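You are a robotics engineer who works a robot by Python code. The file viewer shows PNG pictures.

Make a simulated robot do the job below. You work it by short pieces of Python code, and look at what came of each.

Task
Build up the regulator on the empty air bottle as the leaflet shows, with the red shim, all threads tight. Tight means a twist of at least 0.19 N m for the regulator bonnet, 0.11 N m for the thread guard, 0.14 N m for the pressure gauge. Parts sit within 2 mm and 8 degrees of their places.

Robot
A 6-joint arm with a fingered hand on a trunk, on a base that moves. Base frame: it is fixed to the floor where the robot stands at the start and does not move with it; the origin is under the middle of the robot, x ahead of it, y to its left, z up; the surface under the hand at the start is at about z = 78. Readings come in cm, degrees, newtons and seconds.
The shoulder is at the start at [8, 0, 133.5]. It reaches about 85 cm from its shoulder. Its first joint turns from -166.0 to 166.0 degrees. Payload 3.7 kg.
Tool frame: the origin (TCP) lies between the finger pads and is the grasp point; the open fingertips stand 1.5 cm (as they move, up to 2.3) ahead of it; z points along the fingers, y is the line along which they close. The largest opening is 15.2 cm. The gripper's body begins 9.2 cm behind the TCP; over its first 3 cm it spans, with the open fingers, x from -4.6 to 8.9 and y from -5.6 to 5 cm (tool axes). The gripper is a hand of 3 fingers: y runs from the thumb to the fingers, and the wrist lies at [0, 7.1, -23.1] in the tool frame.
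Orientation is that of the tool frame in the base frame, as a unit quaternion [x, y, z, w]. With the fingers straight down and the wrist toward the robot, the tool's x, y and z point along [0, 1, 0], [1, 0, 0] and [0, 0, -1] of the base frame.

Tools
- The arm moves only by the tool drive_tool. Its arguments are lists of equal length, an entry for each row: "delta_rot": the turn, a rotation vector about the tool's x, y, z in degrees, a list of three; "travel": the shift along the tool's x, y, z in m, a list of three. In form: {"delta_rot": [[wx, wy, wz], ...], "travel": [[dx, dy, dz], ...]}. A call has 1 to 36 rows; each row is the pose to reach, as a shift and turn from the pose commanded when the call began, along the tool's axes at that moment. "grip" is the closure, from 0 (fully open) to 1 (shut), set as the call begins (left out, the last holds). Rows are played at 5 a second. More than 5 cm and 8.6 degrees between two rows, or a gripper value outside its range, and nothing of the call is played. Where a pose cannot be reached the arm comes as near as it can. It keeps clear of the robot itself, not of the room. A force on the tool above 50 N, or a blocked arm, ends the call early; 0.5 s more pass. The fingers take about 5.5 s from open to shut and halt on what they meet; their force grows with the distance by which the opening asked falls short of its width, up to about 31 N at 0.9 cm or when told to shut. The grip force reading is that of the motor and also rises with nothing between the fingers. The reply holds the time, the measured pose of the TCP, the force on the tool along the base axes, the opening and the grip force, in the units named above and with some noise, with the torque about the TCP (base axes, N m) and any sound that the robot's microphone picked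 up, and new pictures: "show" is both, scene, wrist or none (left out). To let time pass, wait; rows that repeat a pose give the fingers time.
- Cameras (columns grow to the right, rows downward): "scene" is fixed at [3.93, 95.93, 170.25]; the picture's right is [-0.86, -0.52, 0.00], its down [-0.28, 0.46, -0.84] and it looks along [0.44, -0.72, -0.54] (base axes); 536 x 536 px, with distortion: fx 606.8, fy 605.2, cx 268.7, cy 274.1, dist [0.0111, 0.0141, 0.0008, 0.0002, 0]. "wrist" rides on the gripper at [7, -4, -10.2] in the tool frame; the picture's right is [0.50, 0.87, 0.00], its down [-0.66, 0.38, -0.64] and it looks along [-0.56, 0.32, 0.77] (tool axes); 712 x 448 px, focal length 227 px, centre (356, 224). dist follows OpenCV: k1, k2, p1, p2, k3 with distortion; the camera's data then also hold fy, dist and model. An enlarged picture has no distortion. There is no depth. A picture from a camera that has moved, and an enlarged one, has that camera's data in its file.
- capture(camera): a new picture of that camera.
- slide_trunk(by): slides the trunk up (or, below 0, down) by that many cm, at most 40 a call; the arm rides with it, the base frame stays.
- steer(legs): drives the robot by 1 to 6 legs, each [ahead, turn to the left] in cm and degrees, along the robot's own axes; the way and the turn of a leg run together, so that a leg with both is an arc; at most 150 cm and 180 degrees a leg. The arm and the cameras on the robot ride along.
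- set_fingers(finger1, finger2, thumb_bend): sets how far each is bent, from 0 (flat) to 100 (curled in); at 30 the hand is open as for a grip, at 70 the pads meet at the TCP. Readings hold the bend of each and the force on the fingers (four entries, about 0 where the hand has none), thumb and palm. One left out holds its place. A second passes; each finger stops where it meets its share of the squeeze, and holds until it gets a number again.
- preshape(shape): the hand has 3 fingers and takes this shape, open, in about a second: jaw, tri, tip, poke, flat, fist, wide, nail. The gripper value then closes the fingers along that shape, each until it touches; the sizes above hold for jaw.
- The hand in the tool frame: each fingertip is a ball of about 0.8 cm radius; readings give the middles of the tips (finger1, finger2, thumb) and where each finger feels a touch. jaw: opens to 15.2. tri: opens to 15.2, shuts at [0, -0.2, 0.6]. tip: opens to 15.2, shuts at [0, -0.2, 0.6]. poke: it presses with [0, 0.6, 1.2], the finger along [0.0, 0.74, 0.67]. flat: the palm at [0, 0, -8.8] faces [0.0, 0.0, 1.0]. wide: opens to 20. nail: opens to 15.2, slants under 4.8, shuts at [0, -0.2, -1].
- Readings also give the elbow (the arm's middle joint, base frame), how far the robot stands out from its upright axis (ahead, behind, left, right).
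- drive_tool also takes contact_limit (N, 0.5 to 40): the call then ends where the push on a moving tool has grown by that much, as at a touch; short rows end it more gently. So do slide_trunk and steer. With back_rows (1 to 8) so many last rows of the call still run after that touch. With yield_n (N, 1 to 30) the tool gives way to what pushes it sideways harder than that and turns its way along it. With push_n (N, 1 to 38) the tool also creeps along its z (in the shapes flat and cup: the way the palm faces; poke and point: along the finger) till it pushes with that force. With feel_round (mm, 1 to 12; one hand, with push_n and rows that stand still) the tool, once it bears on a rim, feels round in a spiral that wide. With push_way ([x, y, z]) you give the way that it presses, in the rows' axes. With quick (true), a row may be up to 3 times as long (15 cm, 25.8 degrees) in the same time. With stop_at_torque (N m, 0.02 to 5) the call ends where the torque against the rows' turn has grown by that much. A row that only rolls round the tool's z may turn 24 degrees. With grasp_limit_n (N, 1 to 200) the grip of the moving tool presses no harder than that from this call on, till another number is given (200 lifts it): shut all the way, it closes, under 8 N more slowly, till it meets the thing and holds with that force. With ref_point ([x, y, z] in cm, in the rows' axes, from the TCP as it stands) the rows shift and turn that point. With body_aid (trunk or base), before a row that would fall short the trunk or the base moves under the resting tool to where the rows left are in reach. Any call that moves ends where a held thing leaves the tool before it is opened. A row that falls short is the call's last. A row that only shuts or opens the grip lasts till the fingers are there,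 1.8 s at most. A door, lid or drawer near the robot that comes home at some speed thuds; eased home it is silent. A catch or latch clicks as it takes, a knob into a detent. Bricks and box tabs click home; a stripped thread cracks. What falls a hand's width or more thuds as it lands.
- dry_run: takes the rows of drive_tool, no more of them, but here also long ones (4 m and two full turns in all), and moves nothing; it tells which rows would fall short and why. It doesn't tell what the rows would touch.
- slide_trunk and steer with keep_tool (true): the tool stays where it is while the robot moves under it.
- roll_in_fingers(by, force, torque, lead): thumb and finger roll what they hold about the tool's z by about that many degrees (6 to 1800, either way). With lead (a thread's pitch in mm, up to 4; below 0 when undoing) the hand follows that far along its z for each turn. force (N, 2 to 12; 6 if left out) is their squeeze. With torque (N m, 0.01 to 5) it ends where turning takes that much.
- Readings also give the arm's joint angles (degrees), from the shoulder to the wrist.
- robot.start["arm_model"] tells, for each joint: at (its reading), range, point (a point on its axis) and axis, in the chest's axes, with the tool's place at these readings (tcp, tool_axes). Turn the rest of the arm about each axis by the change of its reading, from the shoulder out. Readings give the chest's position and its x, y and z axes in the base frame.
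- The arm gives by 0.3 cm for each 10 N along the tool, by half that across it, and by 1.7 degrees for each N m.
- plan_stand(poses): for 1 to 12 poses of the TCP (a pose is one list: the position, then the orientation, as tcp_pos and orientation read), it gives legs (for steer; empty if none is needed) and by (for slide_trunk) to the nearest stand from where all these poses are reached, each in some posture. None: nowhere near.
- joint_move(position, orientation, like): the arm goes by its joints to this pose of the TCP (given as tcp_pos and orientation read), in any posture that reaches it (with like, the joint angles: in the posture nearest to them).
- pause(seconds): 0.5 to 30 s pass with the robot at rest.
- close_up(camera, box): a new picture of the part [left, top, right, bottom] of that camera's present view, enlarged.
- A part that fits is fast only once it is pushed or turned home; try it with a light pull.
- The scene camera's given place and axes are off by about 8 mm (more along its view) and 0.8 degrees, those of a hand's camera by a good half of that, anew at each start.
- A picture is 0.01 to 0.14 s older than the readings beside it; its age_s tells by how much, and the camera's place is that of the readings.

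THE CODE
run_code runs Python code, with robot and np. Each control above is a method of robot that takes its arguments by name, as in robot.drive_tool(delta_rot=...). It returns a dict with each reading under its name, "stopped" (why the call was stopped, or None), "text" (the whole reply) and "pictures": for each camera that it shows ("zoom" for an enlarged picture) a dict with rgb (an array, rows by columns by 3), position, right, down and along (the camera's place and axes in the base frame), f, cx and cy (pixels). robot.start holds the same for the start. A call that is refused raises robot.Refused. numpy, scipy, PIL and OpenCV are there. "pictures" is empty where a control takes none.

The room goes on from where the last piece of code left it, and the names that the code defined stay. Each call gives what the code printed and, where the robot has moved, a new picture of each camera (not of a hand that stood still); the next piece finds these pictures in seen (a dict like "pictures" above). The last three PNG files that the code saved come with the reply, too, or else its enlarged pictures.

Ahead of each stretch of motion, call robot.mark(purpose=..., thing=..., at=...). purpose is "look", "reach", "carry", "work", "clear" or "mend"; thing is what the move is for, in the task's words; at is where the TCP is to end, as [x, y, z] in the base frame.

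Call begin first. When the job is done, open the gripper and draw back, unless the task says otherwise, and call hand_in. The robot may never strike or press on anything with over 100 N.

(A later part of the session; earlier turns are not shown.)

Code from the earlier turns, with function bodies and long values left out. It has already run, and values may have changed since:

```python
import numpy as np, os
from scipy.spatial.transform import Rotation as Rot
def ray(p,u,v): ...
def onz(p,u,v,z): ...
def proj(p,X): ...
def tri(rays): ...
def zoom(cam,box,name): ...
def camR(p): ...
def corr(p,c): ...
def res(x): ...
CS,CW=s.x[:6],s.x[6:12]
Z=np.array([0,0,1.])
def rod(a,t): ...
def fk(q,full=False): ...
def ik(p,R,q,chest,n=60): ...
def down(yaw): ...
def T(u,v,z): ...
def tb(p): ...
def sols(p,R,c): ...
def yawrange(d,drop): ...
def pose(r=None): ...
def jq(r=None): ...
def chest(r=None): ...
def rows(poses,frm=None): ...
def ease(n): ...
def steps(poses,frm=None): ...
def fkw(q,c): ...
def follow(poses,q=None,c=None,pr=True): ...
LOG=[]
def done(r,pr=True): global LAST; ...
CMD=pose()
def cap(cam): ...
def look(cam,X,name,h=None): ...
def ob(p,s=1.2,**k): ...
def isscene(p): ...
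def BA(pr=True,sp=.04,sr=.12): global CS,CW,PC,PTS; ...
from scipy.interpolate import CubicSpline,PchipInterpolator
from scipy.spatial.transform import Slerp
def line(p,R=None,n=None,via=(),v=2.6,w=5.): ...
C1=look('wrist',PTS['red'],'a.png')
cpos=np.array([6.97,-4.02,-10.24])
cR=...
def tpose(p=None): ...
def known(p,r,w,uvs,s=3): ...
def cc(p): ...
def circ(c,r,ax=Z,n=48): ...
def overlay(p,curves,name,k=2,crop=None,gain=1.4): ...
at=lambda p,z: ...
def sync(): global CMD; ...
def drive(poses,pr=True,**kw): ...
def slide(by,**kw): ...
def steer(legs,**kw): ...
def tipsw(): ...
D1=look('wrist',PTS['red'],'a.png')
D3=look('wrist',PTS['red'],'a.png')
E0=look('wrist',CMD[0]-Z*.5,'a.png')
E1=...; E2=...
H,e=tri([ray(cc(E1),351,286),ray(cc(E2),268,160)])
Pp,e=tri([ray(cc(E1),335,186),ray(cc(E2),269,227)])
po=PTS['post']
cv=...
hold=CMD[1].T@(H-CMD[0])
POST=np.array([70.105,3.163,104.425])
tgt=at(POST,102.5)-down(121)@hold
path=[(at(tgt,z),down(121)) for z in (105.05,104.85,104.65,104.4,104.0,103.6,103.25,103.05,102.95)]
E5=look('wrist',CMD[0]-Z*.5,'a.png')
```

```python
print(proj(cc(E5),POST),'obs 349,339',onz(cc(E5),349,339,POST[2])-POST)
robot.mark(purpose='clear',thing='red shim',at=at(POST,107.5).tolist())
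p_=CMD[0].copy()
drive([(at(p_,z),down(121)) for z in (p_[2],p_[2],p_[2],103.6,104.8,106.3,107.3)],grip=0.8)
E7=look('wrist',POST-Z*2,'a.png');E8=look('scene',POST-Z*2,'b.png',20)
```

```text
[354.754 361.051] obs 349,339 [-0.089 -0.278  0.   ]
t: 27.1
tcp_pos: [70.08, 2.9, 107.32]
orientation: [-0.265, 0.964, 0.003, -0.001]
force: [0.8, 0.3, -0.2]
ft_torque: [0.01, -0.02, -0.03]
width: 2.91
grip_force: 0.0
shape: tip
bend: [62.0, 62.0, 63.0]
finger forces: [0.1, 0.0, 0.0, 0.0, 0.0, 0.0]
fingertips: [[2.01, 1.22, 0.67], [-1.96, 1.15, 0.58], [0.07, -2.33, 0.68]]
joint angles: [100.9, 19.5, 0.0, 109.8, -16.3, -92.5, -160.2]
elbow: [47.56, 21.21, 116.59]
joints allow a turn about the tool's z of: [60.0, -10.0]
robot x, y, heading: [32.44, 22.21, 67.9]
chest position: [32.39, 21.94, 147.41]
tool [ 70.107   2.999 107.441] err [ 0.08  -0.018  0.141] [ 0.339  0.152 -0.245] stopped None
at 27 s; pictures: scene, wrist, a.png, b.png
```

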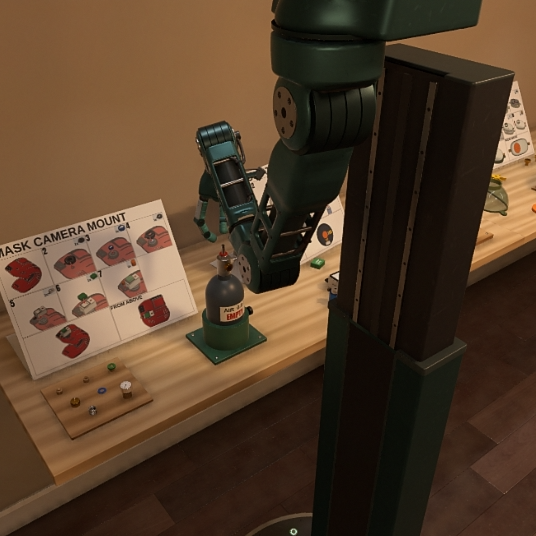

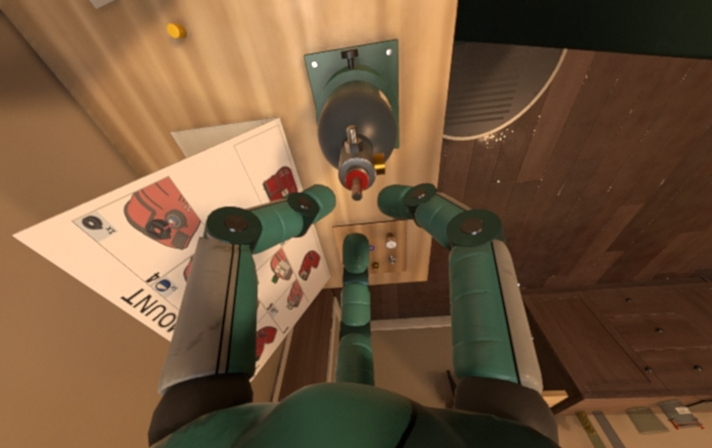

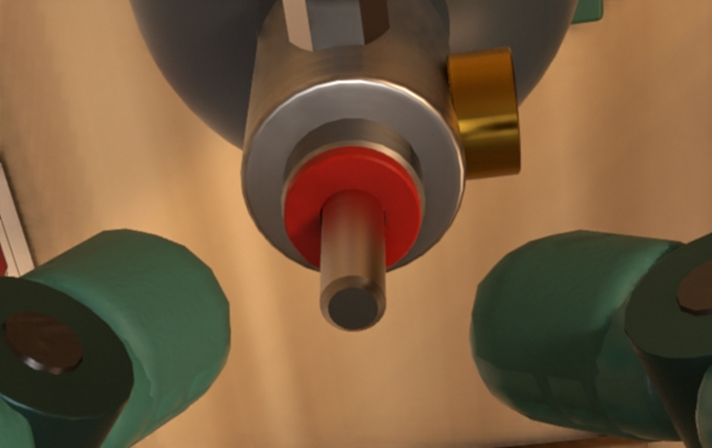

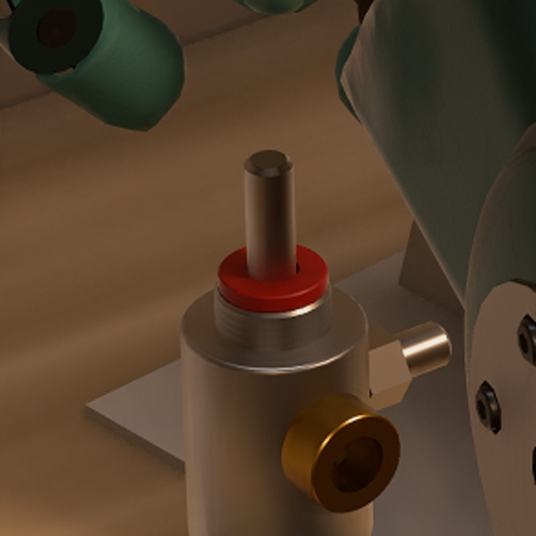

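```python
def withpose(p,ps):
    q=dict(p);q['position']=ps[0]+ps[1]@cpos;q['right'],q['down'],q['along']=(ps[1]@cR).T;return q
print('E7',onz(cc(E7),353,308,POST[2])-POST)
zr=PTS['red'][2]
print('C1',onz(cc(C1),364,221,zr),'D1',onz(cc(D1),343.5,234,zr),'D3',onz(cc(D3),349,218,zr))
t0=(np.array([87.162,31.806,80.5]),down(142))
print('D1 by cmd from C1',onz(cc(withpose(D1,t0)),343.5,234,zr),'D3 by cmd from D1',onz(cc(withpose(D3,t0)),349,218,zr))
print('E5',onz(cc(E5),349,339,POST[2]),'E7 by cmd from E5',onz(cc(withpose(E7,(at(p_,107.3),down(121)))),353,308,POST[2]))
```

```text
E7 [ 0.044 -0.008  0.   ]
C1 [87.133 31.76  80.196] D1 [87.282 31.85  80.196] D3 [87.19  31.669 80.196]
D1 by cmd from C1 [87.168 31.808 80.196] D3 by cmd from D1 [87.277 31.896 80.196]
E5 [ 70.016   2.885 104.425] E7 by cmd from E5 [ 70.032   3.075 104.425]
at 27 s; pictures: none, as the robot has not moved
```

```python
def meas():
    p,R=tpose();return (p+pose()[0])/2,R
def blend(pred,k):
    global CMD
    m=meas();dp=m[0]-pred[0];dr=Rot.from_matrix(m[1]@pred[1].T).as_rotvec()
    CMD=(pred[0]+k*dp,Rot.from_rotvec(dr*(1 if k==1 else .25)).as_matrix()@pred[1])
    print('est',CMD[0],'innov',dp,np.degrees(dr))
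def drive(poses,pr=True,k=None,**kw):
    d=np.linalg.norm(poses[-1][0]-CMD[0])
    r=robot.drive_tool(**rows(poses,CMD),**kw);done(r,pr)
    if r['stopped'] or 'push_n' in kw or 'yield_n' in kw: k=1
    blend((np.array(poses[-1][0],float),poses[-1][1]),k or (.5 if d>12 else .25));print('stopped',r['stopped'])
    return r
def slide(by,pr=False,**kw):
    r=done(robot.slide_trunk(by=by,**kw),pr);blend((CMD[0]+Z*(0 if kw.get('keep_tool') else by),CMD[1]),1 if r['stopped'] else .4);print('stopped',r['stopped']);return r
def steer(legs,**kw):
    r=done(robot.steer(legs=legs,**kw));blend(CMD,1);return r
def lookw(X,name,h=None):
    p=look('wrist',X,name,h);return withpose(p,CMD)
def intool(X): return CMD[1].T@(np.array(X)-CMD[0])
CMD=(np.array([70.07,3.04,107.33]),Rot.from_rotvec(np.radians([.08,.04,-.1])).as_matrix()@down(121))
BA(sp=.06,sr=.16,pr=['post','red','pin','spring','blue','gauge'])
robot.mark(purpose='reach',thing='spring',at=at(PTS['spring'],80.55).tolist())
tgt=at(PTS['spring'],83.2+6.5)
path=line(tgt,down(142),via=[[71.5,10,107],[76.5,27,100]]);o=follow(path);print(steps(path))
c=chest();c[2]-=6.5
follow([(at(PTS['pin'],80.4),down(150))],o[-1,:6],c);follow([(at(POST,107),down(121))],None,c)
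if o[:,-1].max()<.05:
    drive(path,pr=False);slide(-6.5,True)
    G1=lookw(PTS['spring'],'a.png');G2=look('scene',PTS['spring']+Z*1,'b.png',25);G3=lookw(PTS['pin'],'c.png')
```

```text
CS [-0.168 -0.411 -0.827 -0.633  0.658 -0.502] [0.309 0.441 0.175 0.174 0.122 0.082]
CW [-0.006 -0.307 -0.635  0.166 -0.116 -0.396] [0.044 0.042 0.064 0.121 0.128 0.124]
cost 27.123119440099046 94
blue [82.14  32.339 79.123] [0.05 0.05 0.08] [0.5, 0.1, 0.1, 0.2]
gauge [76.553 30.657 82.094] [0.05 0.05 0.07] [0.5, 1.2, 0.5, 0.4]
pin [83.937 38.092 80.89 ] [0.05 0.06 0.07] [0.4, 0.4, 0.4, 1.0, 0.4]
post [ 70.088   3.136 104.409] [0.04 0.05 0.06] [0.4, 0.5, 0.1, 0.5]
red [87.194 31.845 80.12 ] [0.05 0.05 0.08] [0.3, 0.4, 0.6, 0.3, 0.3]
spring [79.146 37.953 80.392] [0.06 0.06 0.08] [0.2, 0.4, 0.2]
[ 22.6  -49.92 119.7 ] [-0.013  0.002  0.013 -0.013 -0.111 -0.039]
[ 48.56 -22.04 109.06] [ 0.014  0.006 -0.027 -0.077  0.065 -0.073]
[ 65.98  -3.67 116.86] [ 0.002 -0.034 -0.003  0.066  0.004  0.001]
[ 76.32  -8.47 119.81] [ 0.013 -0.023 -0.06   0.027  0.004 -0.01 ]
[86.03 23.83 94.66] [-0.032  0.032 -0.003  0.021 -0.043  0.03 ]
[ 86.07  23.7  104.75] [-0.004 -0.002 -0.002  0.013 -0.021  0.042]
[86.14 23.75 90.82] [ 0.061 -0.048 -0.001  0.083  0.107  0.002]
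[ 87.29  24.23 119.61] [ 0.006  0.001  0.003 -0.024  0.043 -0.01 ]
jmin [  48.9   12.9   71.8  -35.   -95.7 -159.7    0. ] jmax [  99.4   18.9  115.3  -16.9  -69.6 -116.8    0. ] end [  48.9   18.5   71.8  -35.   -69.6 -116.8    0. ]
(np.float64(3.136552812792969), np.float64(1.5485048399685828))
jmin [  51.5   28.5   48.8  -35.5  -53.  -118.2    0. ] jmax [  51.5   28.5   48.8  -35.5  -53.  -118.2    0. ] end [  51.5   28.5   48.8  -35.5  -53.  -118.2    0. ]
jmin [ 100.6   25.8  115.8  -16.9 -104.  -163.7    0. ] jmax [ 100.6   25.8  115.8  -16.9 -104.  -163.7    0. ] end [ 100.6   25.8  115.8  -16.9 -104.  -163.7    0. ]
est [79.228 37.943 89.717] innov [ 0.164 -0.019  0.033] [ 0.172 -0.123 -0.031]
stopped None
t: 32.5
tcp_pos: [79.24, 37.92, 83.31]
orientation: [-0.438, 0.899, 0.0, 0.002]
force: [-0.1, -0.2, 0.2]
ft_torque: [-0.03, -0.03, -0.01]
width: 2.91
grip_force: 0.2
shape: tip
bend: [62.0, 62.0, 63.0]
finger forces: [0.0, 0.0, 0.1, 0.0, 0.0, 0.1]
fingertips: [[2.01, 1.22, 0.67], [-1.96, 1.15, 0.58], [0.07, -2.33, 0.68]]
joint angles: [49.1, 18.6, 0.0, 71.5, -35.0, -69.2, -116.6]
elbow: [48.73, 34.2, 109.68]
robot x, y, heading: [32.44, 22.21, 67.9]
chest position: [32.32, 21.97, 141.17]
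est [79.267 37.94  83.267] innov [ 0.097 -0.01   0.125] [ 0.092 -0.191 -0.184]
stopped None
at 33 s; pictures: scene, wrist, a.png, b.png, c.png
```

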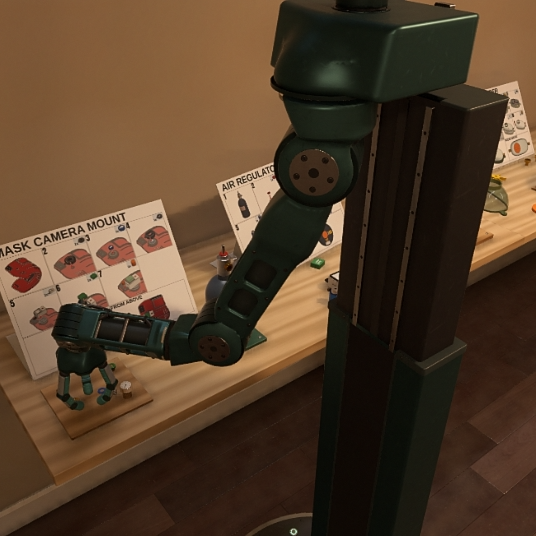

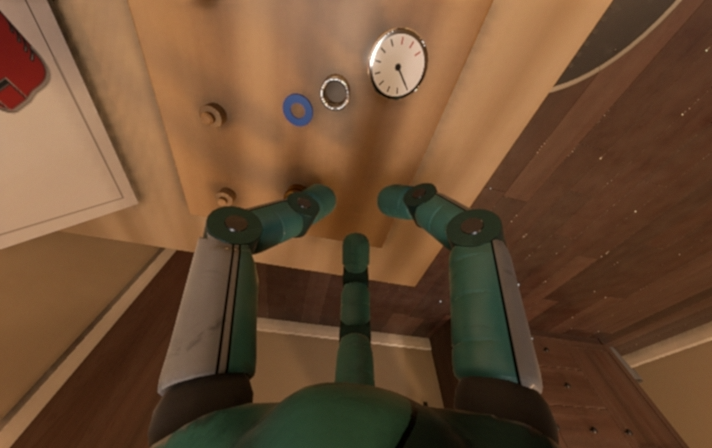

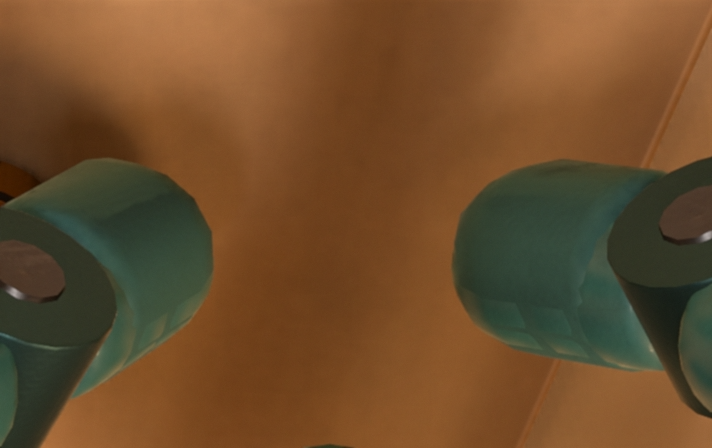

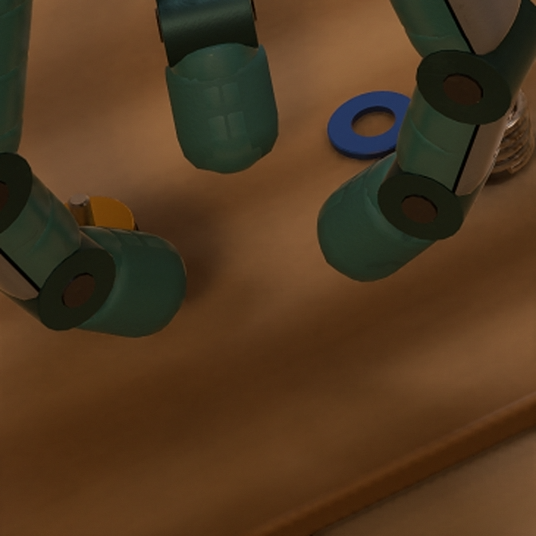

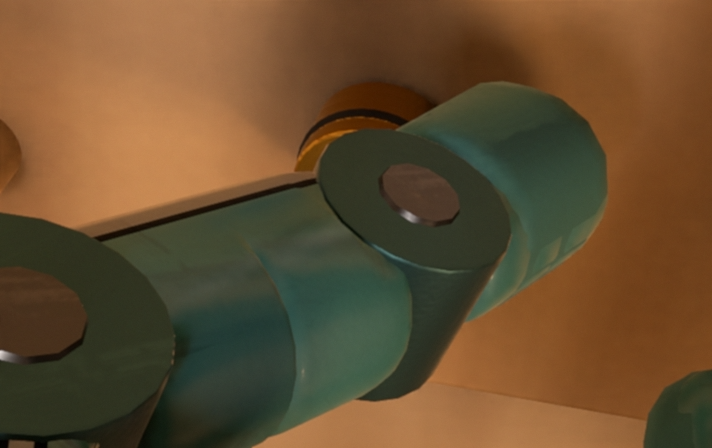

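```python
G4=withpose(zoom('wrist',[270,25,440,132],'a.png'),CMD)
G5=look('scene',[80,31.3,80],'b.png',25)
G6=withpose(zoom('wrist',[290,62,385,122],'c.png'),CMD)
print([l.get('sound') for l in LOG],LOG[-2]['text'])
```

```text
[None, None, None, None, None, None, None, None, None, None, None, None, None, None] t: 31.1
tcp_pos: [79.33, 37.91, 89.68]
orientation: [-0.438, 0.899, 0.0, 0.002]
force: [0.4, 0.6, -0.3]
ft_torque: [-0.01, 0.04, 0.02]
width: 2.91
grip_force: 0.0
shape: tip
bend: [62.0, 62.0, 63.0]
finger forces: [0.1, 0.0, 0.0, 0.0, 0.0, 0.0]
fingertips: [[2.01, 1.22, 0.67], [-1.96, 1.15, 0.58], [0.07, -2.33, 0.68]]
joint angles: [49.1, 18.6, 0.0, 71.4, -35.1, -69.2, -116.5]
elbow: [49.18, 33.84, 116.11]
joints allow a turn about the tool's z of: [80.0, -40.0]
trunk travel left (down, up): [-83.6, 0.4]
robot x, y, heading: [32.44, 22.21, 67.9]
stands out: [40.1, 26.8, 30.4, 44.1]
chest position: [32.39, 21.98, 147.41]
chest axes: [[0.3792, 0.9253, -0.0001], [-0.9253, 0.3792, 0.0001], [0.0002, 0.0, 1.0]]
at 33 s; pictures: a.png, b.png, c.png
```

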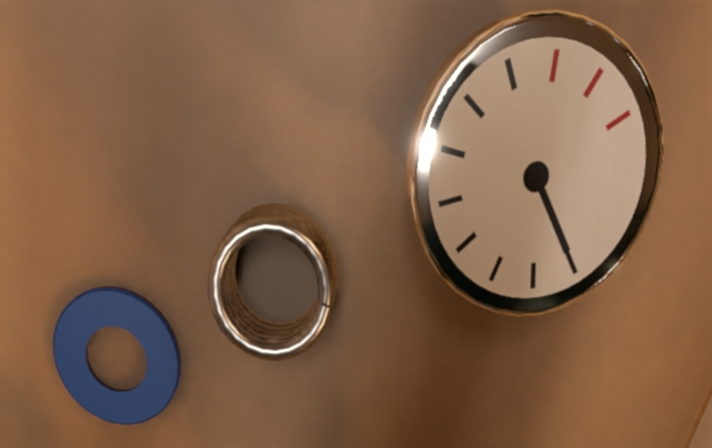

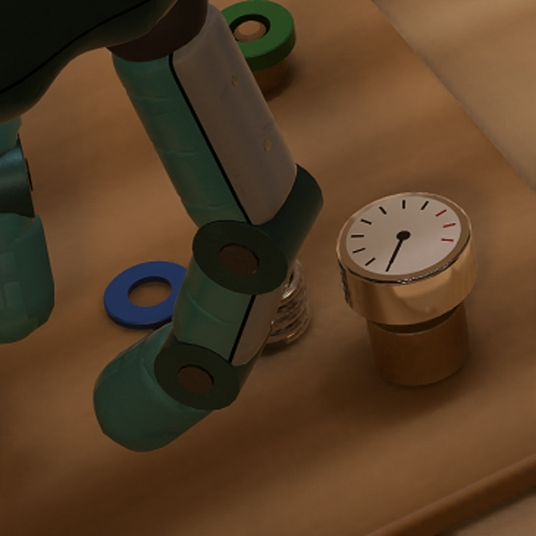

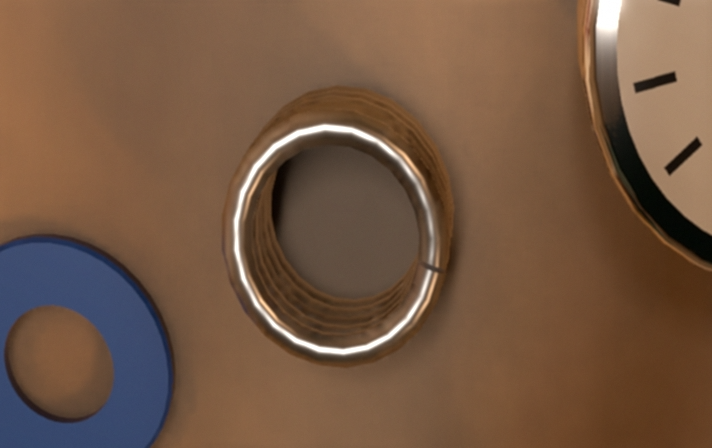

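```python
sp=onz(cc(G6),334,243,80.36);gg=onz(cc(G4),536,176,PTS['gauge'][2]);bl=onz(cc(G4),116,358,PTS['blue'][2])
print(sp,gg-PTS['gauge'],bl-PTS['blue']);d=gg-sp;print(np.hypot(*d[:2]),np.degrees(np.arctan2(d[1],d[0]))%360)
yaw=np.degrees(np.arctan2(d[1],d[0]))%360-120+5
robot.mark(purpose='reach',thing='spring',at=at(sp,80.62).tolist())
path=line(at(sp,83.9),down(yaw),via=[[79.6,35,84.6]],w=5.5);o=follow(path);print(steps(path),yaw)
if o[:,-1].max()<.05:
    drive(path,grip=.83)
    G7=lookw(sp,'a.png',45);G8=look('scene',sp+Z*1,'b.png',25)
```

```text
[79.573 31.57  80.36 ] [-0.05  -0.028  0.   ] [-0.087 -0.035  0.   ]
3.2118608184263007 197.02786881531088
jmin [  49.2   19.1   51.5  -40.   -96.6 -114.7    0. ] jmax [ 56.2  31.1  70.7 -35.7 -70.3 -70.3   0. ] end [ 56.2  31.1  51.5 -37.6 -96.6 -70.3   0. ]
(np.float64(0.6480933328162453), np.float64(6.098219446272444)) 82.02786881531088
t: 35.5
tcp_pos: [79.49, 31.48, 83.79]
orientation: [0.07, 0.998, -0.001, 0.0]
force: [1.0, 0.3, -0.6]
ft_torque: [0.02, 0.0, 0.01]
width: 2.65
grip_force: 0.0
shape: tip
bend: [63.0, 63.0, 63.0]
finger forces: [0.0, 0.0, 0.0, 0.0, 0.1, 0.1]
fingertips: [[1.79, 1.13, 0.63], [-1.77, 1.09, 0.6], [-0.03, -2.13, 0.57]]
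joint angles: [56.3, 30.8, 0.0, 52.3, -37.7, -96.9, -70.5]
elbow: [55.33, 33.76, 113.45]
joints allow a turn about the tool's z of: [40.0, -90.0]
robot x, y, heading: [32.44, 22.21, 67.9]
chest position: [32.34, 21.95, 141.18]
est [79.562 31.539 83.885] innov [-0.044 -0.126 -0.061] [-0.112  0.042 -0.116]
stopped None
at 36 s; pictures: scene, wrist, a.png, b.png
```

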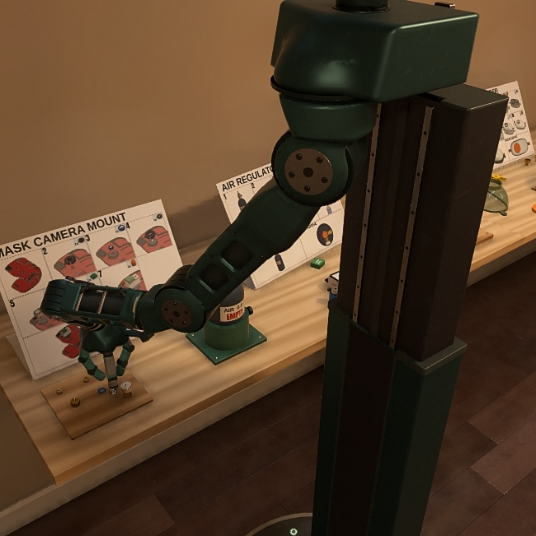

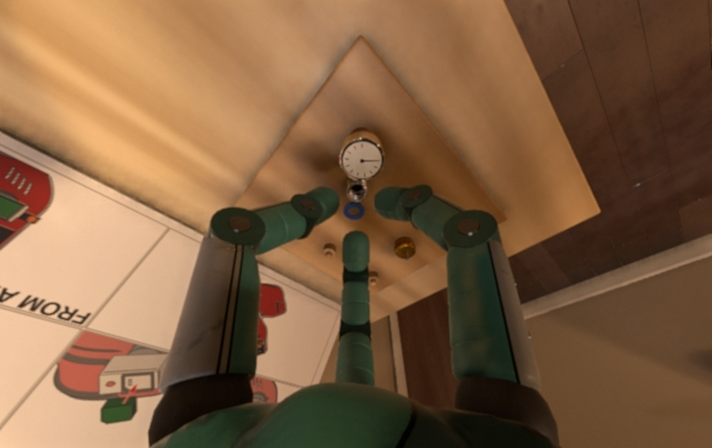

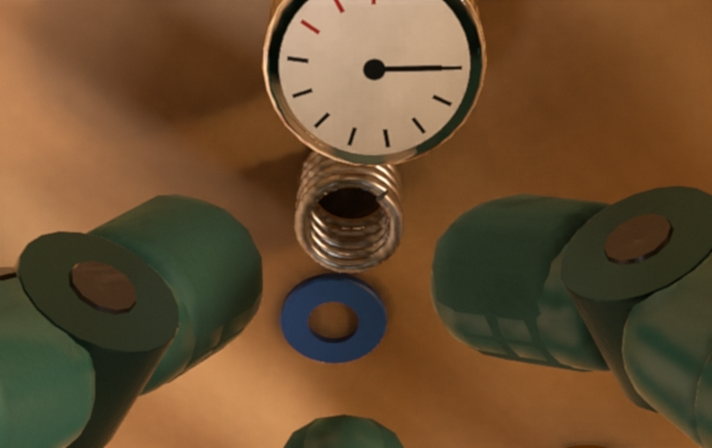

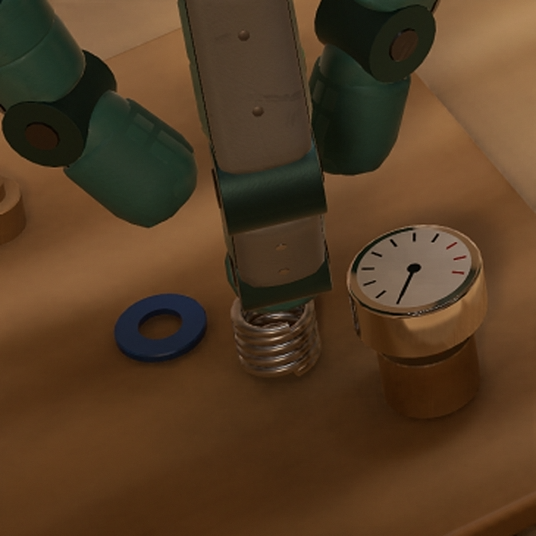

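```python
ob(G6,spring2=(334,243));ob(G7,spring2=(349,222),gauge=(374,69),blue=(333.5,321));ob(G4,gauge=(536,176),blue=(116,358))
BA(sp=.06,sr=.16,pr=['post','spring2','pin','blue','gauge'])
def here(p,n):  # a fitted point, in the frame of the pose estimate of picture p
    k=tuple(np.round(p['position'],2));a=corr(p,CW+PC[k]);b=cc(p)
    return b['position']+camR(b)@camR(a).T@(PTS[n]-a['position'])
sp=here(G7,'spring2');bl=here(G7,'blue');print(sp,bl)
tgt=at(sp,bl[2]+1.55)
drive(line(tgt,down(78),n=7),contact_limit=2.5)
G9=lookw(sp,'a.png',45);G10=look('scene',sp+Z*.5,'b.png',22)
```

```text
CS [-0.157 -0.422 -0.828 -0.637  0.655 -0.515] [0.303 0.435 0.164 0.172 0.121 0.078]
CW [-0.002 -0.3   -0.638  0.188 -0.13  -0.423] [0.04  0.041 0.061 0.116 0.116 0.12 ]
cost 28.391900875839212 103
blue [82.128 32.334 79.113] [0.04 0.04 0.07] [0.5, 0.1, 0.0, 0.3, 0.7, 0.5]
gauge [76.545 30.647 82.084] [0.04 0.04 0.06] [0.4, 1.3, 0.6, 0.3, 0.1, 0.2]
pin [83.927 38.087 80.88 ] [0.05 0.05 0.07] [0.4, 0.5, 0.4, 1.0, 0.4]
post [ 70.084   3.134 104.411] [0.04 0.05 0.06] [0.4, 0.5, 0.1, 0.5]
spring2 [79.657 31.623 80.14 ] [0.05 0.04 0.09] [0.3, 0.6]
[ 22.6  -49.92 119.7 ] [-0.013  0.004  0.013 -0.026 -0.111 -0.032]
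[ 48.56 -22.04 109.06] [ 0.014  0.01  -0.024 -0.094  0.063 -0.059]
[ 65.98  -3.67 116.86] [ 0.004 -0.036 -0.004  0.069  0.008  0.002]
[72.1  28.53 94.13] [ 0.009 -0.009  0.009  0.051 -0.003  0.019]
[ 76.32  -8.47 119.81] [ 0.015 -0.024 -0.059  0.019  0.014 -0.003]
[78.12 29.96 93.5 ] [-0.03   0.027 -0.014 -0.039 -0.062 -0.051]
[86.03 23.83 94.66] [-0.026  0.025 -0.001  0.025 -0.033  0.017]
[ 86.07  23.7  104.75] [ 0.    -0.003 -0.003  0.019 -0.005  0.044]
[86.14 23.75 90.82] [ 0.065 -0.055 -0.001  0.096  0.113  0.002]
[ 87.29  24.23 119.61] [ 0.01   0.001  0.003 -0.028  0.063 -0.004]
[79.673 31.62  80.16 ] [82.145 32.332 79.136]
t: 37.3
tcp_pos: [79.66, 31.53, 80.63]
orientation: [0.102, 0.995, 0.0, -0.002]
force: [0.0, 0.1, 0.3]
ft_torque: [-0.01, -0.02, 0.02]
width: 2.65
grip_force: 0.1
shape: tip
bend: [63.0, 63.0, 63.0]
finger forces: [0.1, 0.0, 0.0, 0.0, 0.0, 0.0]
fingertips: [[1.79, 1.13, 0.63], [-1.77, 1.09, 0.6], [-0.03, -2.13, 0.57]]
joint angles: [56.4, 36.5, 0.0, 34.1, -36.3, -89.2, -60.4]
elbow: [58.1, 34.09, 116.01]
joints allow a turn about the tool's z of: [10.0, -100.0]
robot x, y, heading: [32.44, 22.21, 67.9]
chest position: [32.34, 21.97, 141.18]
est [79.671 31.592 80.686] innov [-0.007 -0.111  0.001] [-0.032  0.184  0.236]
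stopped None
at 37 s; pictures: scene, wrist, a.png, b.png
```

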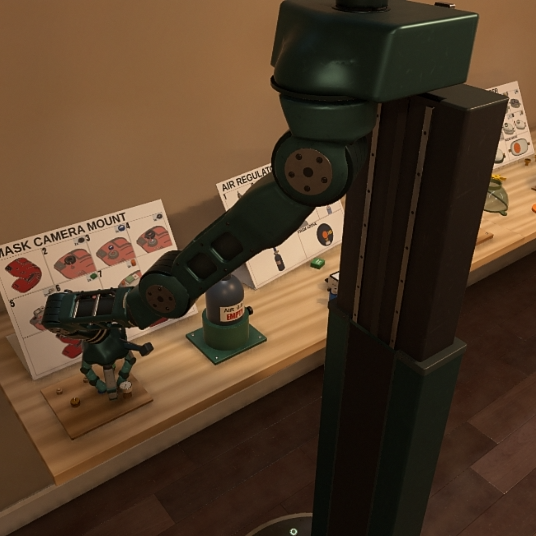

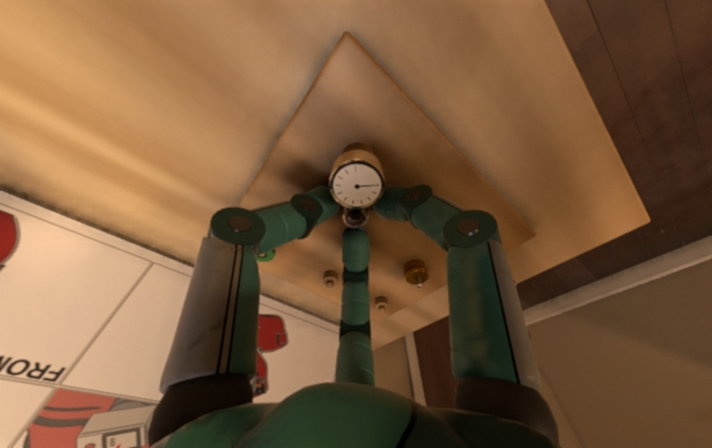

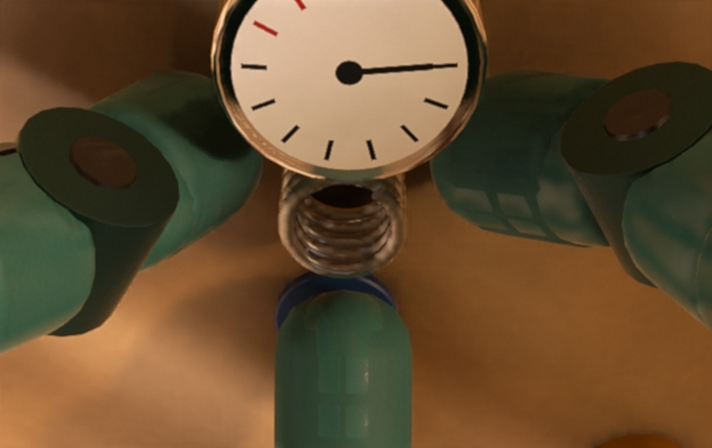

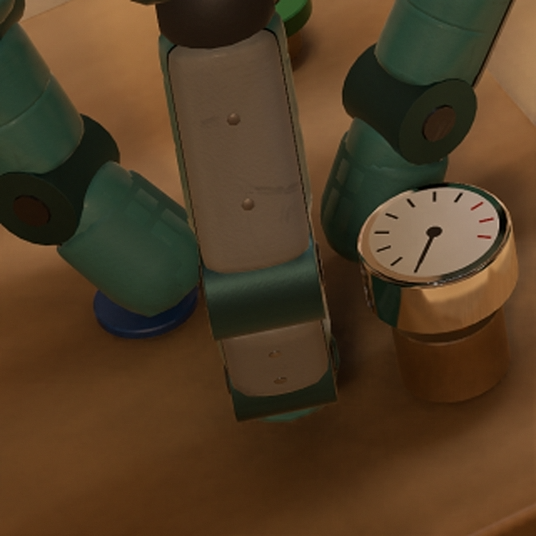

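```python
p_,R_=CMD
drive([(p_-Z*d,R_) for d in (.08,.15,.15,.15,.15,.15)],grip=1.0,grasp_limit_n=6)
G9=lookw(sp,'a.png',45);G10=look('scene',sp+Z*.5,'b.png',22)
```

```text
t: 39.5
tcp_pos: [79.7, 31.6, 80.56]
orientation: [0.102, 0.995, 0.0, -0.002]
force: [-0.3, -0.4, 0.3]
mean force: [-0.07, 0.32, 0.13]
ft_torque: [0.03, -0.05, 0.0]
width: 1.36
grip_force: 6.0
shape: tip
bend: [67.0, 67.0, 67.0]
finger forces: [5.3, 4.3, 0.0, 0.0, 4.5, 0.0]
fingertips: [[1.27, 0.77, 0.54], [-1.39, 0.72, 0.59], [0.01, -1.34, 0.63]]
touch: [[0.81, 0.43, 0.61], [-0.76, 0.59, 0.63], [0.23, -0.62, 0.65]]
joint angles: [56.4, 36.8, 0.0, 33.3, -36.3, -88.8, -60.0]
elbow: [58.12, 33.69, 115.97]
joints allow a turn about the tool's z of: [10.0, -100.0]
robot x, y, heading: [32.44, 22.21, 67.9]
chest position: [32.33, 21.97, 141.18]
est [79.677 31.606 80.559] innov [0.027 0.056 0.09 ] [0.032 0.099 0.236]
stopped None
at 40 s; pictures: scene, wrist, a.png, b.png
```

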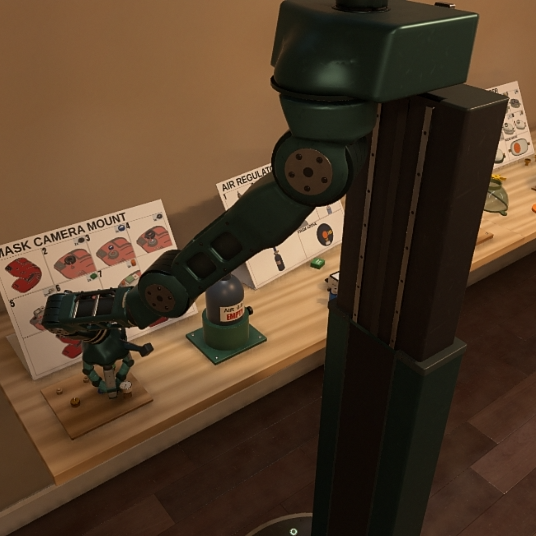

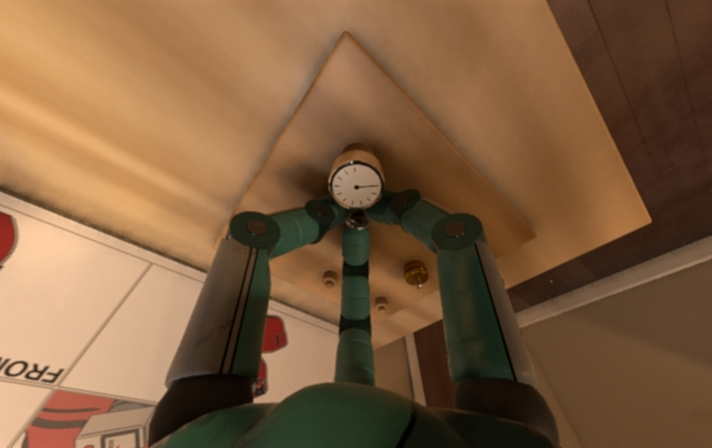

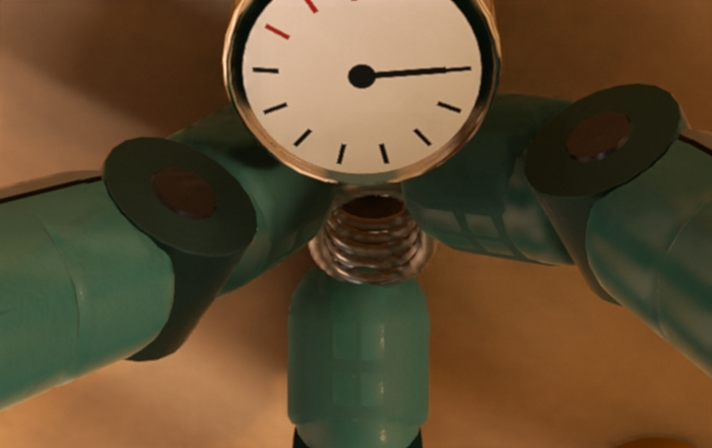

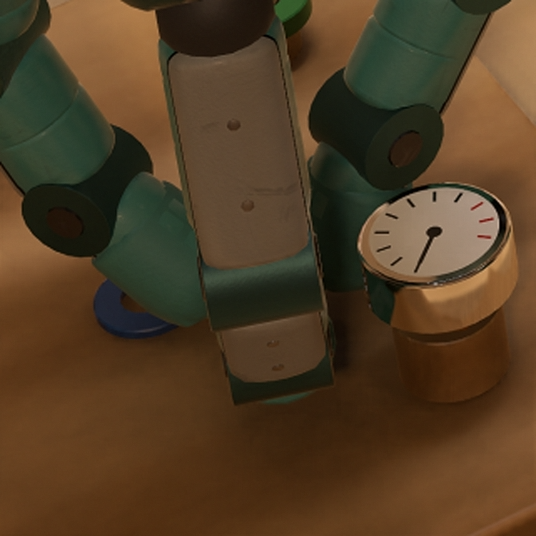

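```python
def line(p,R=None,n=None,via=(),v=2.6,w=5.,rs=(0,1)):
    a,Ra=CMD;R=Ra if R is None else R
    pts=np.array([a]+[np.array(x,float) for x in via]+[np.array(p,float)])
    d=np.r_[0,np.cumsum(np.linalg.norm(np.diff(pts,axis=0),axis=1)+1e-6)]
    an=np.degrees(Rot.from_matrix(Ra.T@R).magnitude())/(rs[1]-rs[0])
    n=n or int(min(36,max(3,np.ceil(max(d[-1]/v,an/w))+2)))
    f=PchipInterpolator(d/d[-1],pts);sl=Slerp([0,1],Rot.from_matrix([Ra,R]))
    return [(f(s),sl(np.clip((s-rs[0])/(rs[1]-rs[0]),0,1)).as_matrix()) for s in ease(n)]
robot.mark(purpose='carry',thing='spring',at=at(POST,103.9).tolist())
p_=CMD[0]
path=line(at(POST,106.5),down(121),via=[p_+Z*5,[76,20,101],[71.3,6,107]],v=2.1,rs=(.13,.95));o=follow(path);print(steps(path))
if o[:,-1].max()<.05:
    drive(path)
    H1=lookw(CMD[0]-Z*1.5,'a.png');H2=look('scene',CMD[0]-Z*1.8,'b.png',20)
```

```text
jmin [  56.4   22.7   37.3  -43.3 -110.4 -163.2    0. ] jmax [100.6  35.6 116.3 -16.8 -91.  -61.6   0. ] end [ 100.6   25.   115.1  -16.8 -102.5 -163.2    0. ]
(np.float64(2.752537559638735), np.float64(3.01125660227446))
t: 44.6
tcp_pos: [69.98, 3.39, 106.46]
orientation: [-0.265, 0.964, -0.001, 0.0]
force: [0.3, 0.1, -0.1]
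ft_torque: [-0.04, 0.01, 0.0]
width: 1.38
grip_force: 6.6
shape: tip
bend: [67.0, 67.0, 67.0]
finger forces: [6.0, 4.8, 0.1, 0.0, 4.5, 0.0]
fingertips: [[1.33, 0.71, 0.52], [-1.31, 0.7, 0.47], [0.01, -1.34, 0.63]]
touch: [[0.86, 0.41, 0.5], [-0.69, 0.66, 0.51], [0.17, -0.63, 0.63]]
joint angles: [100.6, 24.8, 0.0, 115.6, -17.0, -102.9, -163.0]
elbow: [50.16, 19.89, 111.52]
joints allow a turn about the tool's z of: [40.0, -10.0]
robot x, y, heading: [32.44, 22.21, 67.9]
chest position: [32.33, 21.95, 141.18]
est [ 70.063   3.269 106.499] innov [-0.085  0.211 -0.002] [ 0.093 -0.076 -0.345]
stopped None
at 45 s; pictures: scene, wrist, a.png, b.png
```

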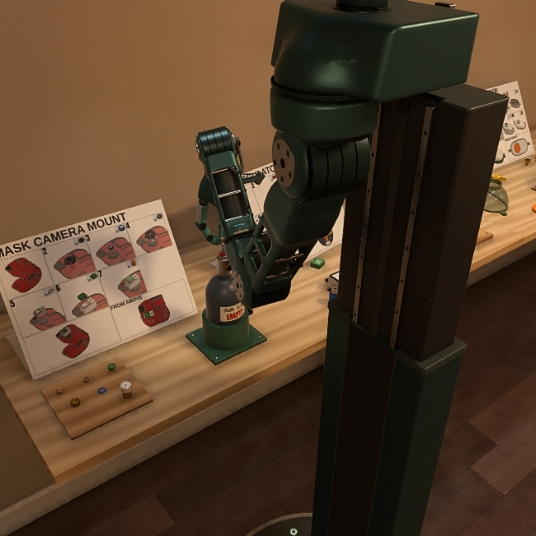

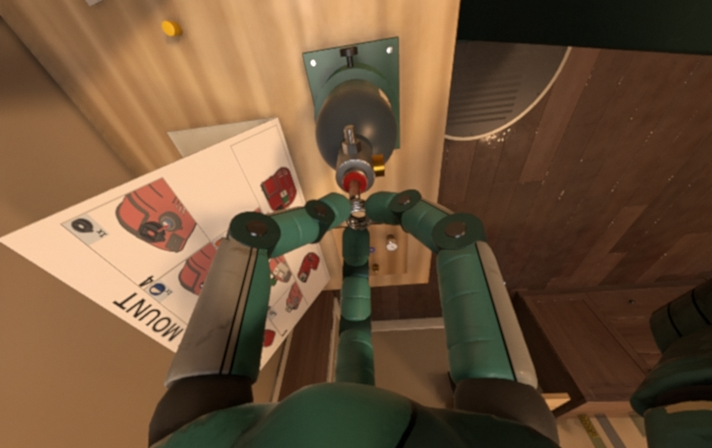

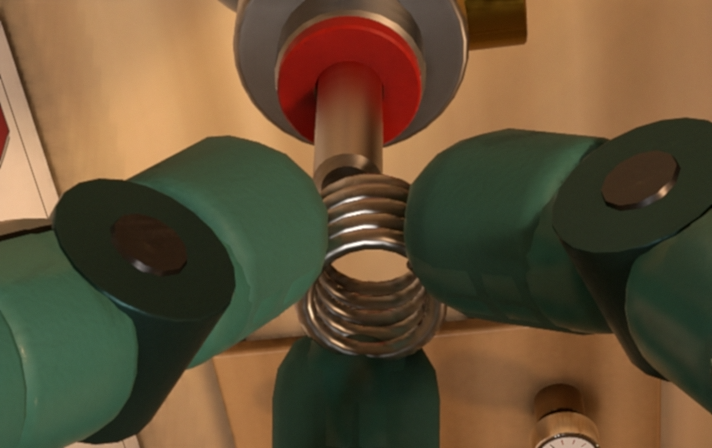

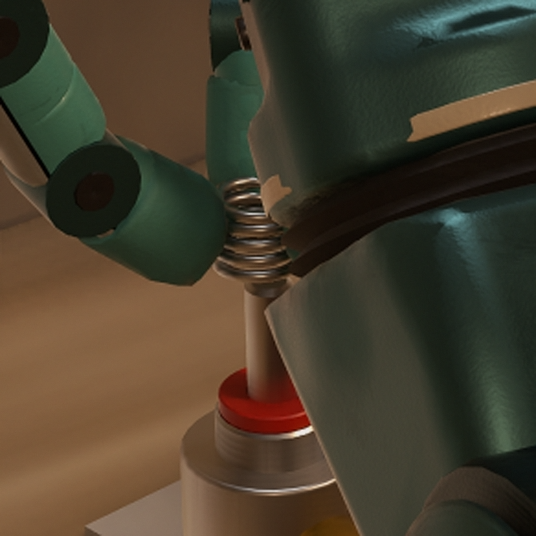

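```python
St,e=tri([ray(cc(H1),373,297),ray(cc(H2),255,199)]);print(St,e,intool(St))
Sb,e=tri([ray(cc(H1),370,232),ray(cc(H2),258,259)]);print(Sb,e,intool(Sb))
ps=proj(cc(H2),POST);print(ps,proj(cc(H1),POST))
Pp,e=tri([ray(cc(H1),348.5,186),ray(cc(H2),*ps)]);print(Pp,e)
cv=[circ(St,.77),circ(Sb,.77),circ(Pp-Z*.1,.39),circ(at(Pp,102.27),.39)]
overlay(H1,cv,'a.png',crop=[200,0,520,400]);overlay(H2,cv,'b.png',crop=[150,130,380,450])
```

```text
[ 70.038   3.445 106.086] [np.float64(0.06287832602328915), np.float64(0.06287832602327566)] [-0.069  0.164  0.413]
[ 70.048   3.409 104.955] [np.float64(0.05654395397604076), np.float64(0.05654395397605317)] [-0.058  0.127  1.544]
[267.696 281.439] [352.115 194.992]
[ 70.129   3.085 104.368] [np.float64(0.027995337759102186), np.float64(0.027995337759084908)]
at 45 s; pictures: a.png, b.png
```

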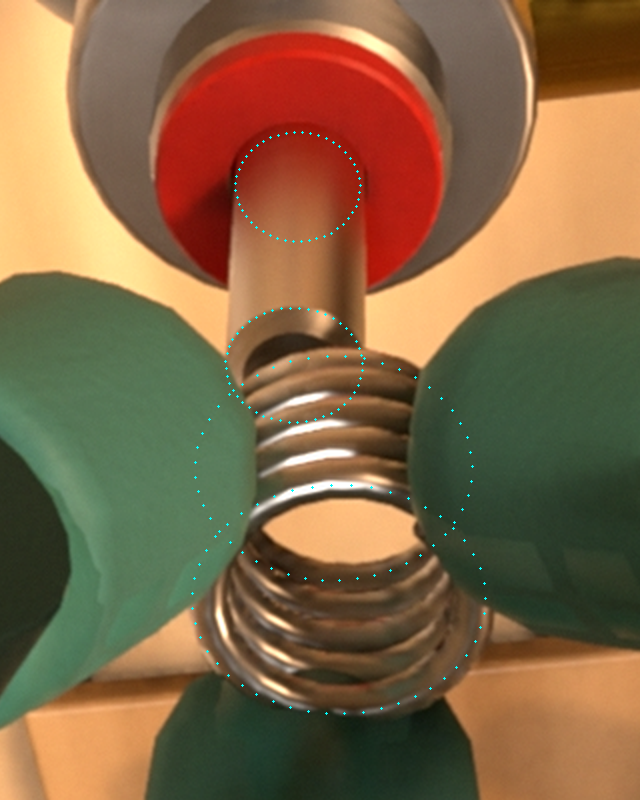

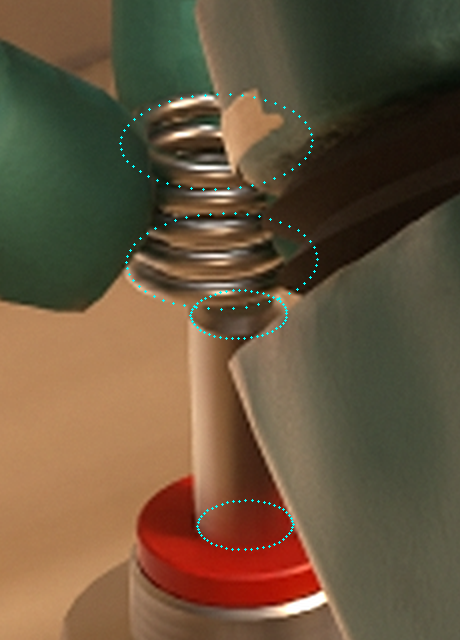

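```python
p_=CMD[0]+[.07,-.36,0]
path=[(at(p_-np.array([.07,-.36,0])*f,z),down(121)) for f,z in ((.5,106.45),(.1,106.35),(0,106.2),(0,105.95),(0,105.6),(0,105.15),(0,104.7),(0,104.35),(0,104.1),(0,103.95))]
drive(path,contact_limit=2.5)
H1=lookw(CMD[0]-Z*1.,'a.png');H2=look('scene',CMD[0]-Z*1.,'b.png',20)
```

```text
t: 47.1
tcp_pos: [70.22, 2.92, 103.82]
orientation: [-0.265, 0.964, -0.001, 0.0]
force: [-0.2, 0.3, 1.3]
ft_torque: [-0.05, 0.01, 0.02]
width: 1.3
grip_force: 6.1
shape: tip
bend: [67.0, 67.0, 67.0]
finger forces: [5.9, 4.6, 0.1, 0.1, 4.6, 0.1]
fingertips: [[1.33, 0.71, 0.52], [-1.27, 0.7, 0.57], [0.01, -1.34, 0.63]]
touch: [[0.81, 0.4, 0.52], [-0.69, 0.6, 0.55], [0.21, -0.75, 0.59]]
joint angles: [101.0, 22.5, 0.0, 112.6, -16.5, -97.7, -161.7]
elbow: [49.07, 20.75, 110.95]
joints allow a turn about the tool's z of: [50.0, -10.0]
robot x, y, heading: [32.44, 22.21, 67.9]
chest position: [32.3, 21.98, 141.18]
est [ 70.159   2.909 103.921] innov [ 0.105  0.002 -0.115] [ 0.002 -0.15  -0.366]
stopped None
at 47 s; pictures: scene, wrist, a.png, b.png
```

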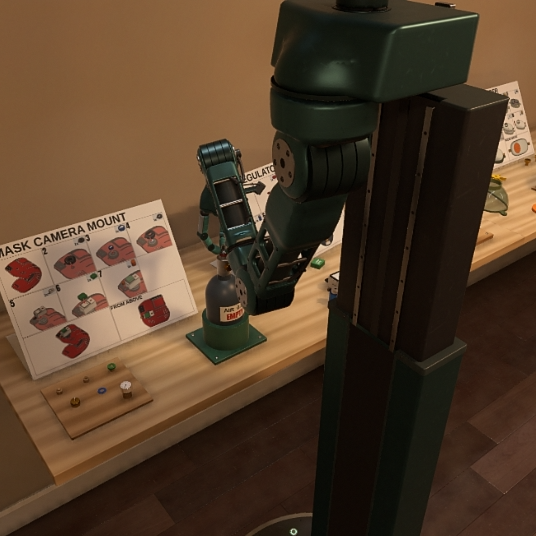

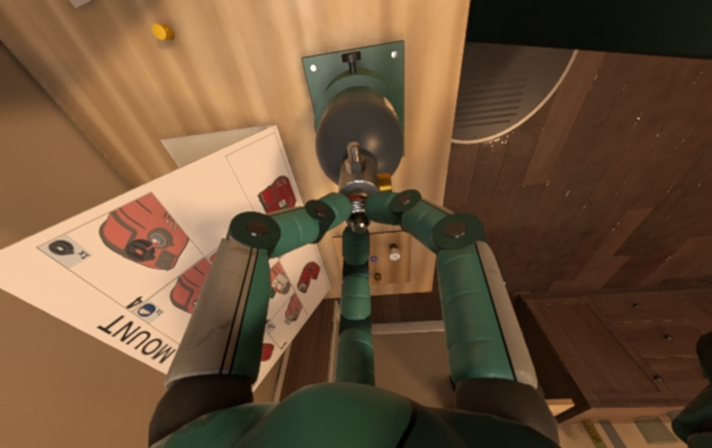

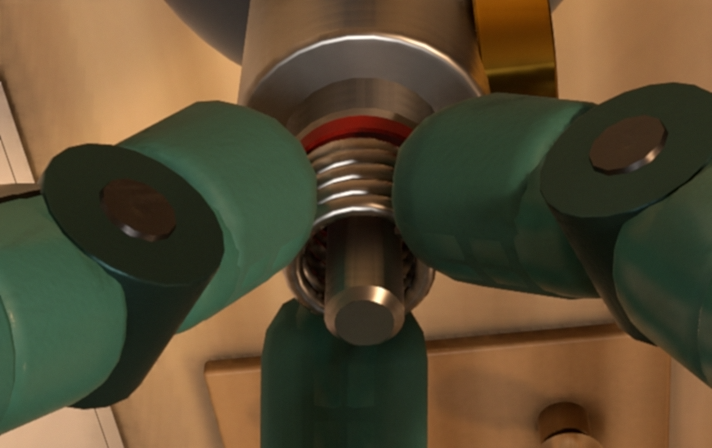

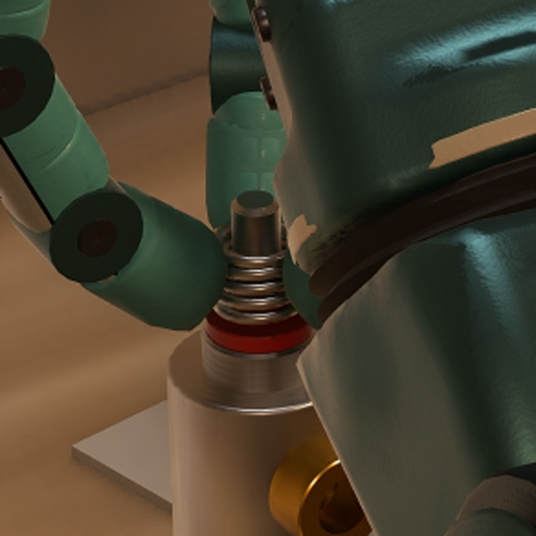

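```python
robot.mark(purpose='clear',thing='spring',at=at(POST,106.8).tolist())
p_=CMD[0].copy()
drive([(at(p_,z),down(121)) for z in (p_[2],p_[2],p_[2],104.4,105.6,106.8)],grip=0.8,pr=False)
H3=lookw(POST-Z*1.5,'a.png')
robot.mark(purpose='reach',thing='piston',at=at(PTS['pin'],80.45).tolist())
path=line(at(PTS['pin'],83.4),down(142),via=[[72,9,106.5],[81,31,96]]);o=follow(path);print(steps(path))
if o[:,-1].max()<.05:
    drive(path)
    J1=lookw(PTS['pin']-Z*.8,'b.png');J2=look('scene',PTS['pin'],'c.png',22)
```

```text
est [ 70.144   2.904 106.795] innov [-0.06  -0.019 -0.02 ] [-0.057 -0.11   0.212]
stopped None
jmin [  50.8   20.9   55.2  -36.1 -105.4 -163.     0. ] jmax [  99.5   28.4  118.4  -17.3  -63.1 -114.2    0. ] end [  50.8   28.4   55.2  -36.1  -63.1 -114.2    0. ]
(np.float64(3.135844961005154), np.float64(1.32092357451445))
t: 53.5
tcp_pos: [83.73, 38.05, 83.42]
orientation: [-0.437, 0.9, 0.0, -0.002]
force: [0.8, 0.0, 0.1]
ft_torque: [0.01, -0.01, 0.02]
width: 3.15
grip_force: 0.1
shape: tip
bend: [62.0, 62.0, 62.0]
finger forces: [0.0, 0.0, 0.0, 0.0, 0.1, 0.0]
fingertips: [[2.0, 1.19, 0.66], [-1.94, 1.24, 0.63], [-0.01, -2.3, 0.55]]
joint angles: [50.8, 28.1, 0.0, 56.1, -36.0, -63.9, -114.5]
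elbow: [53.49, 35.12, 112.5]
joints allow a turn about the tool's z of: [40.0, -40.0]
robot x, y, heading: [32.44, 22.21, 67.9]
chest position: [32.32, 21.96, 141.18]
est [83.817 38.033 83.394] innov [-0.222 -0.108 -0.011] [-0.199  0.256 -0.242]
stopped None
at 53 s; pictures: scene, wrist, a.png, b.png, c.png
```

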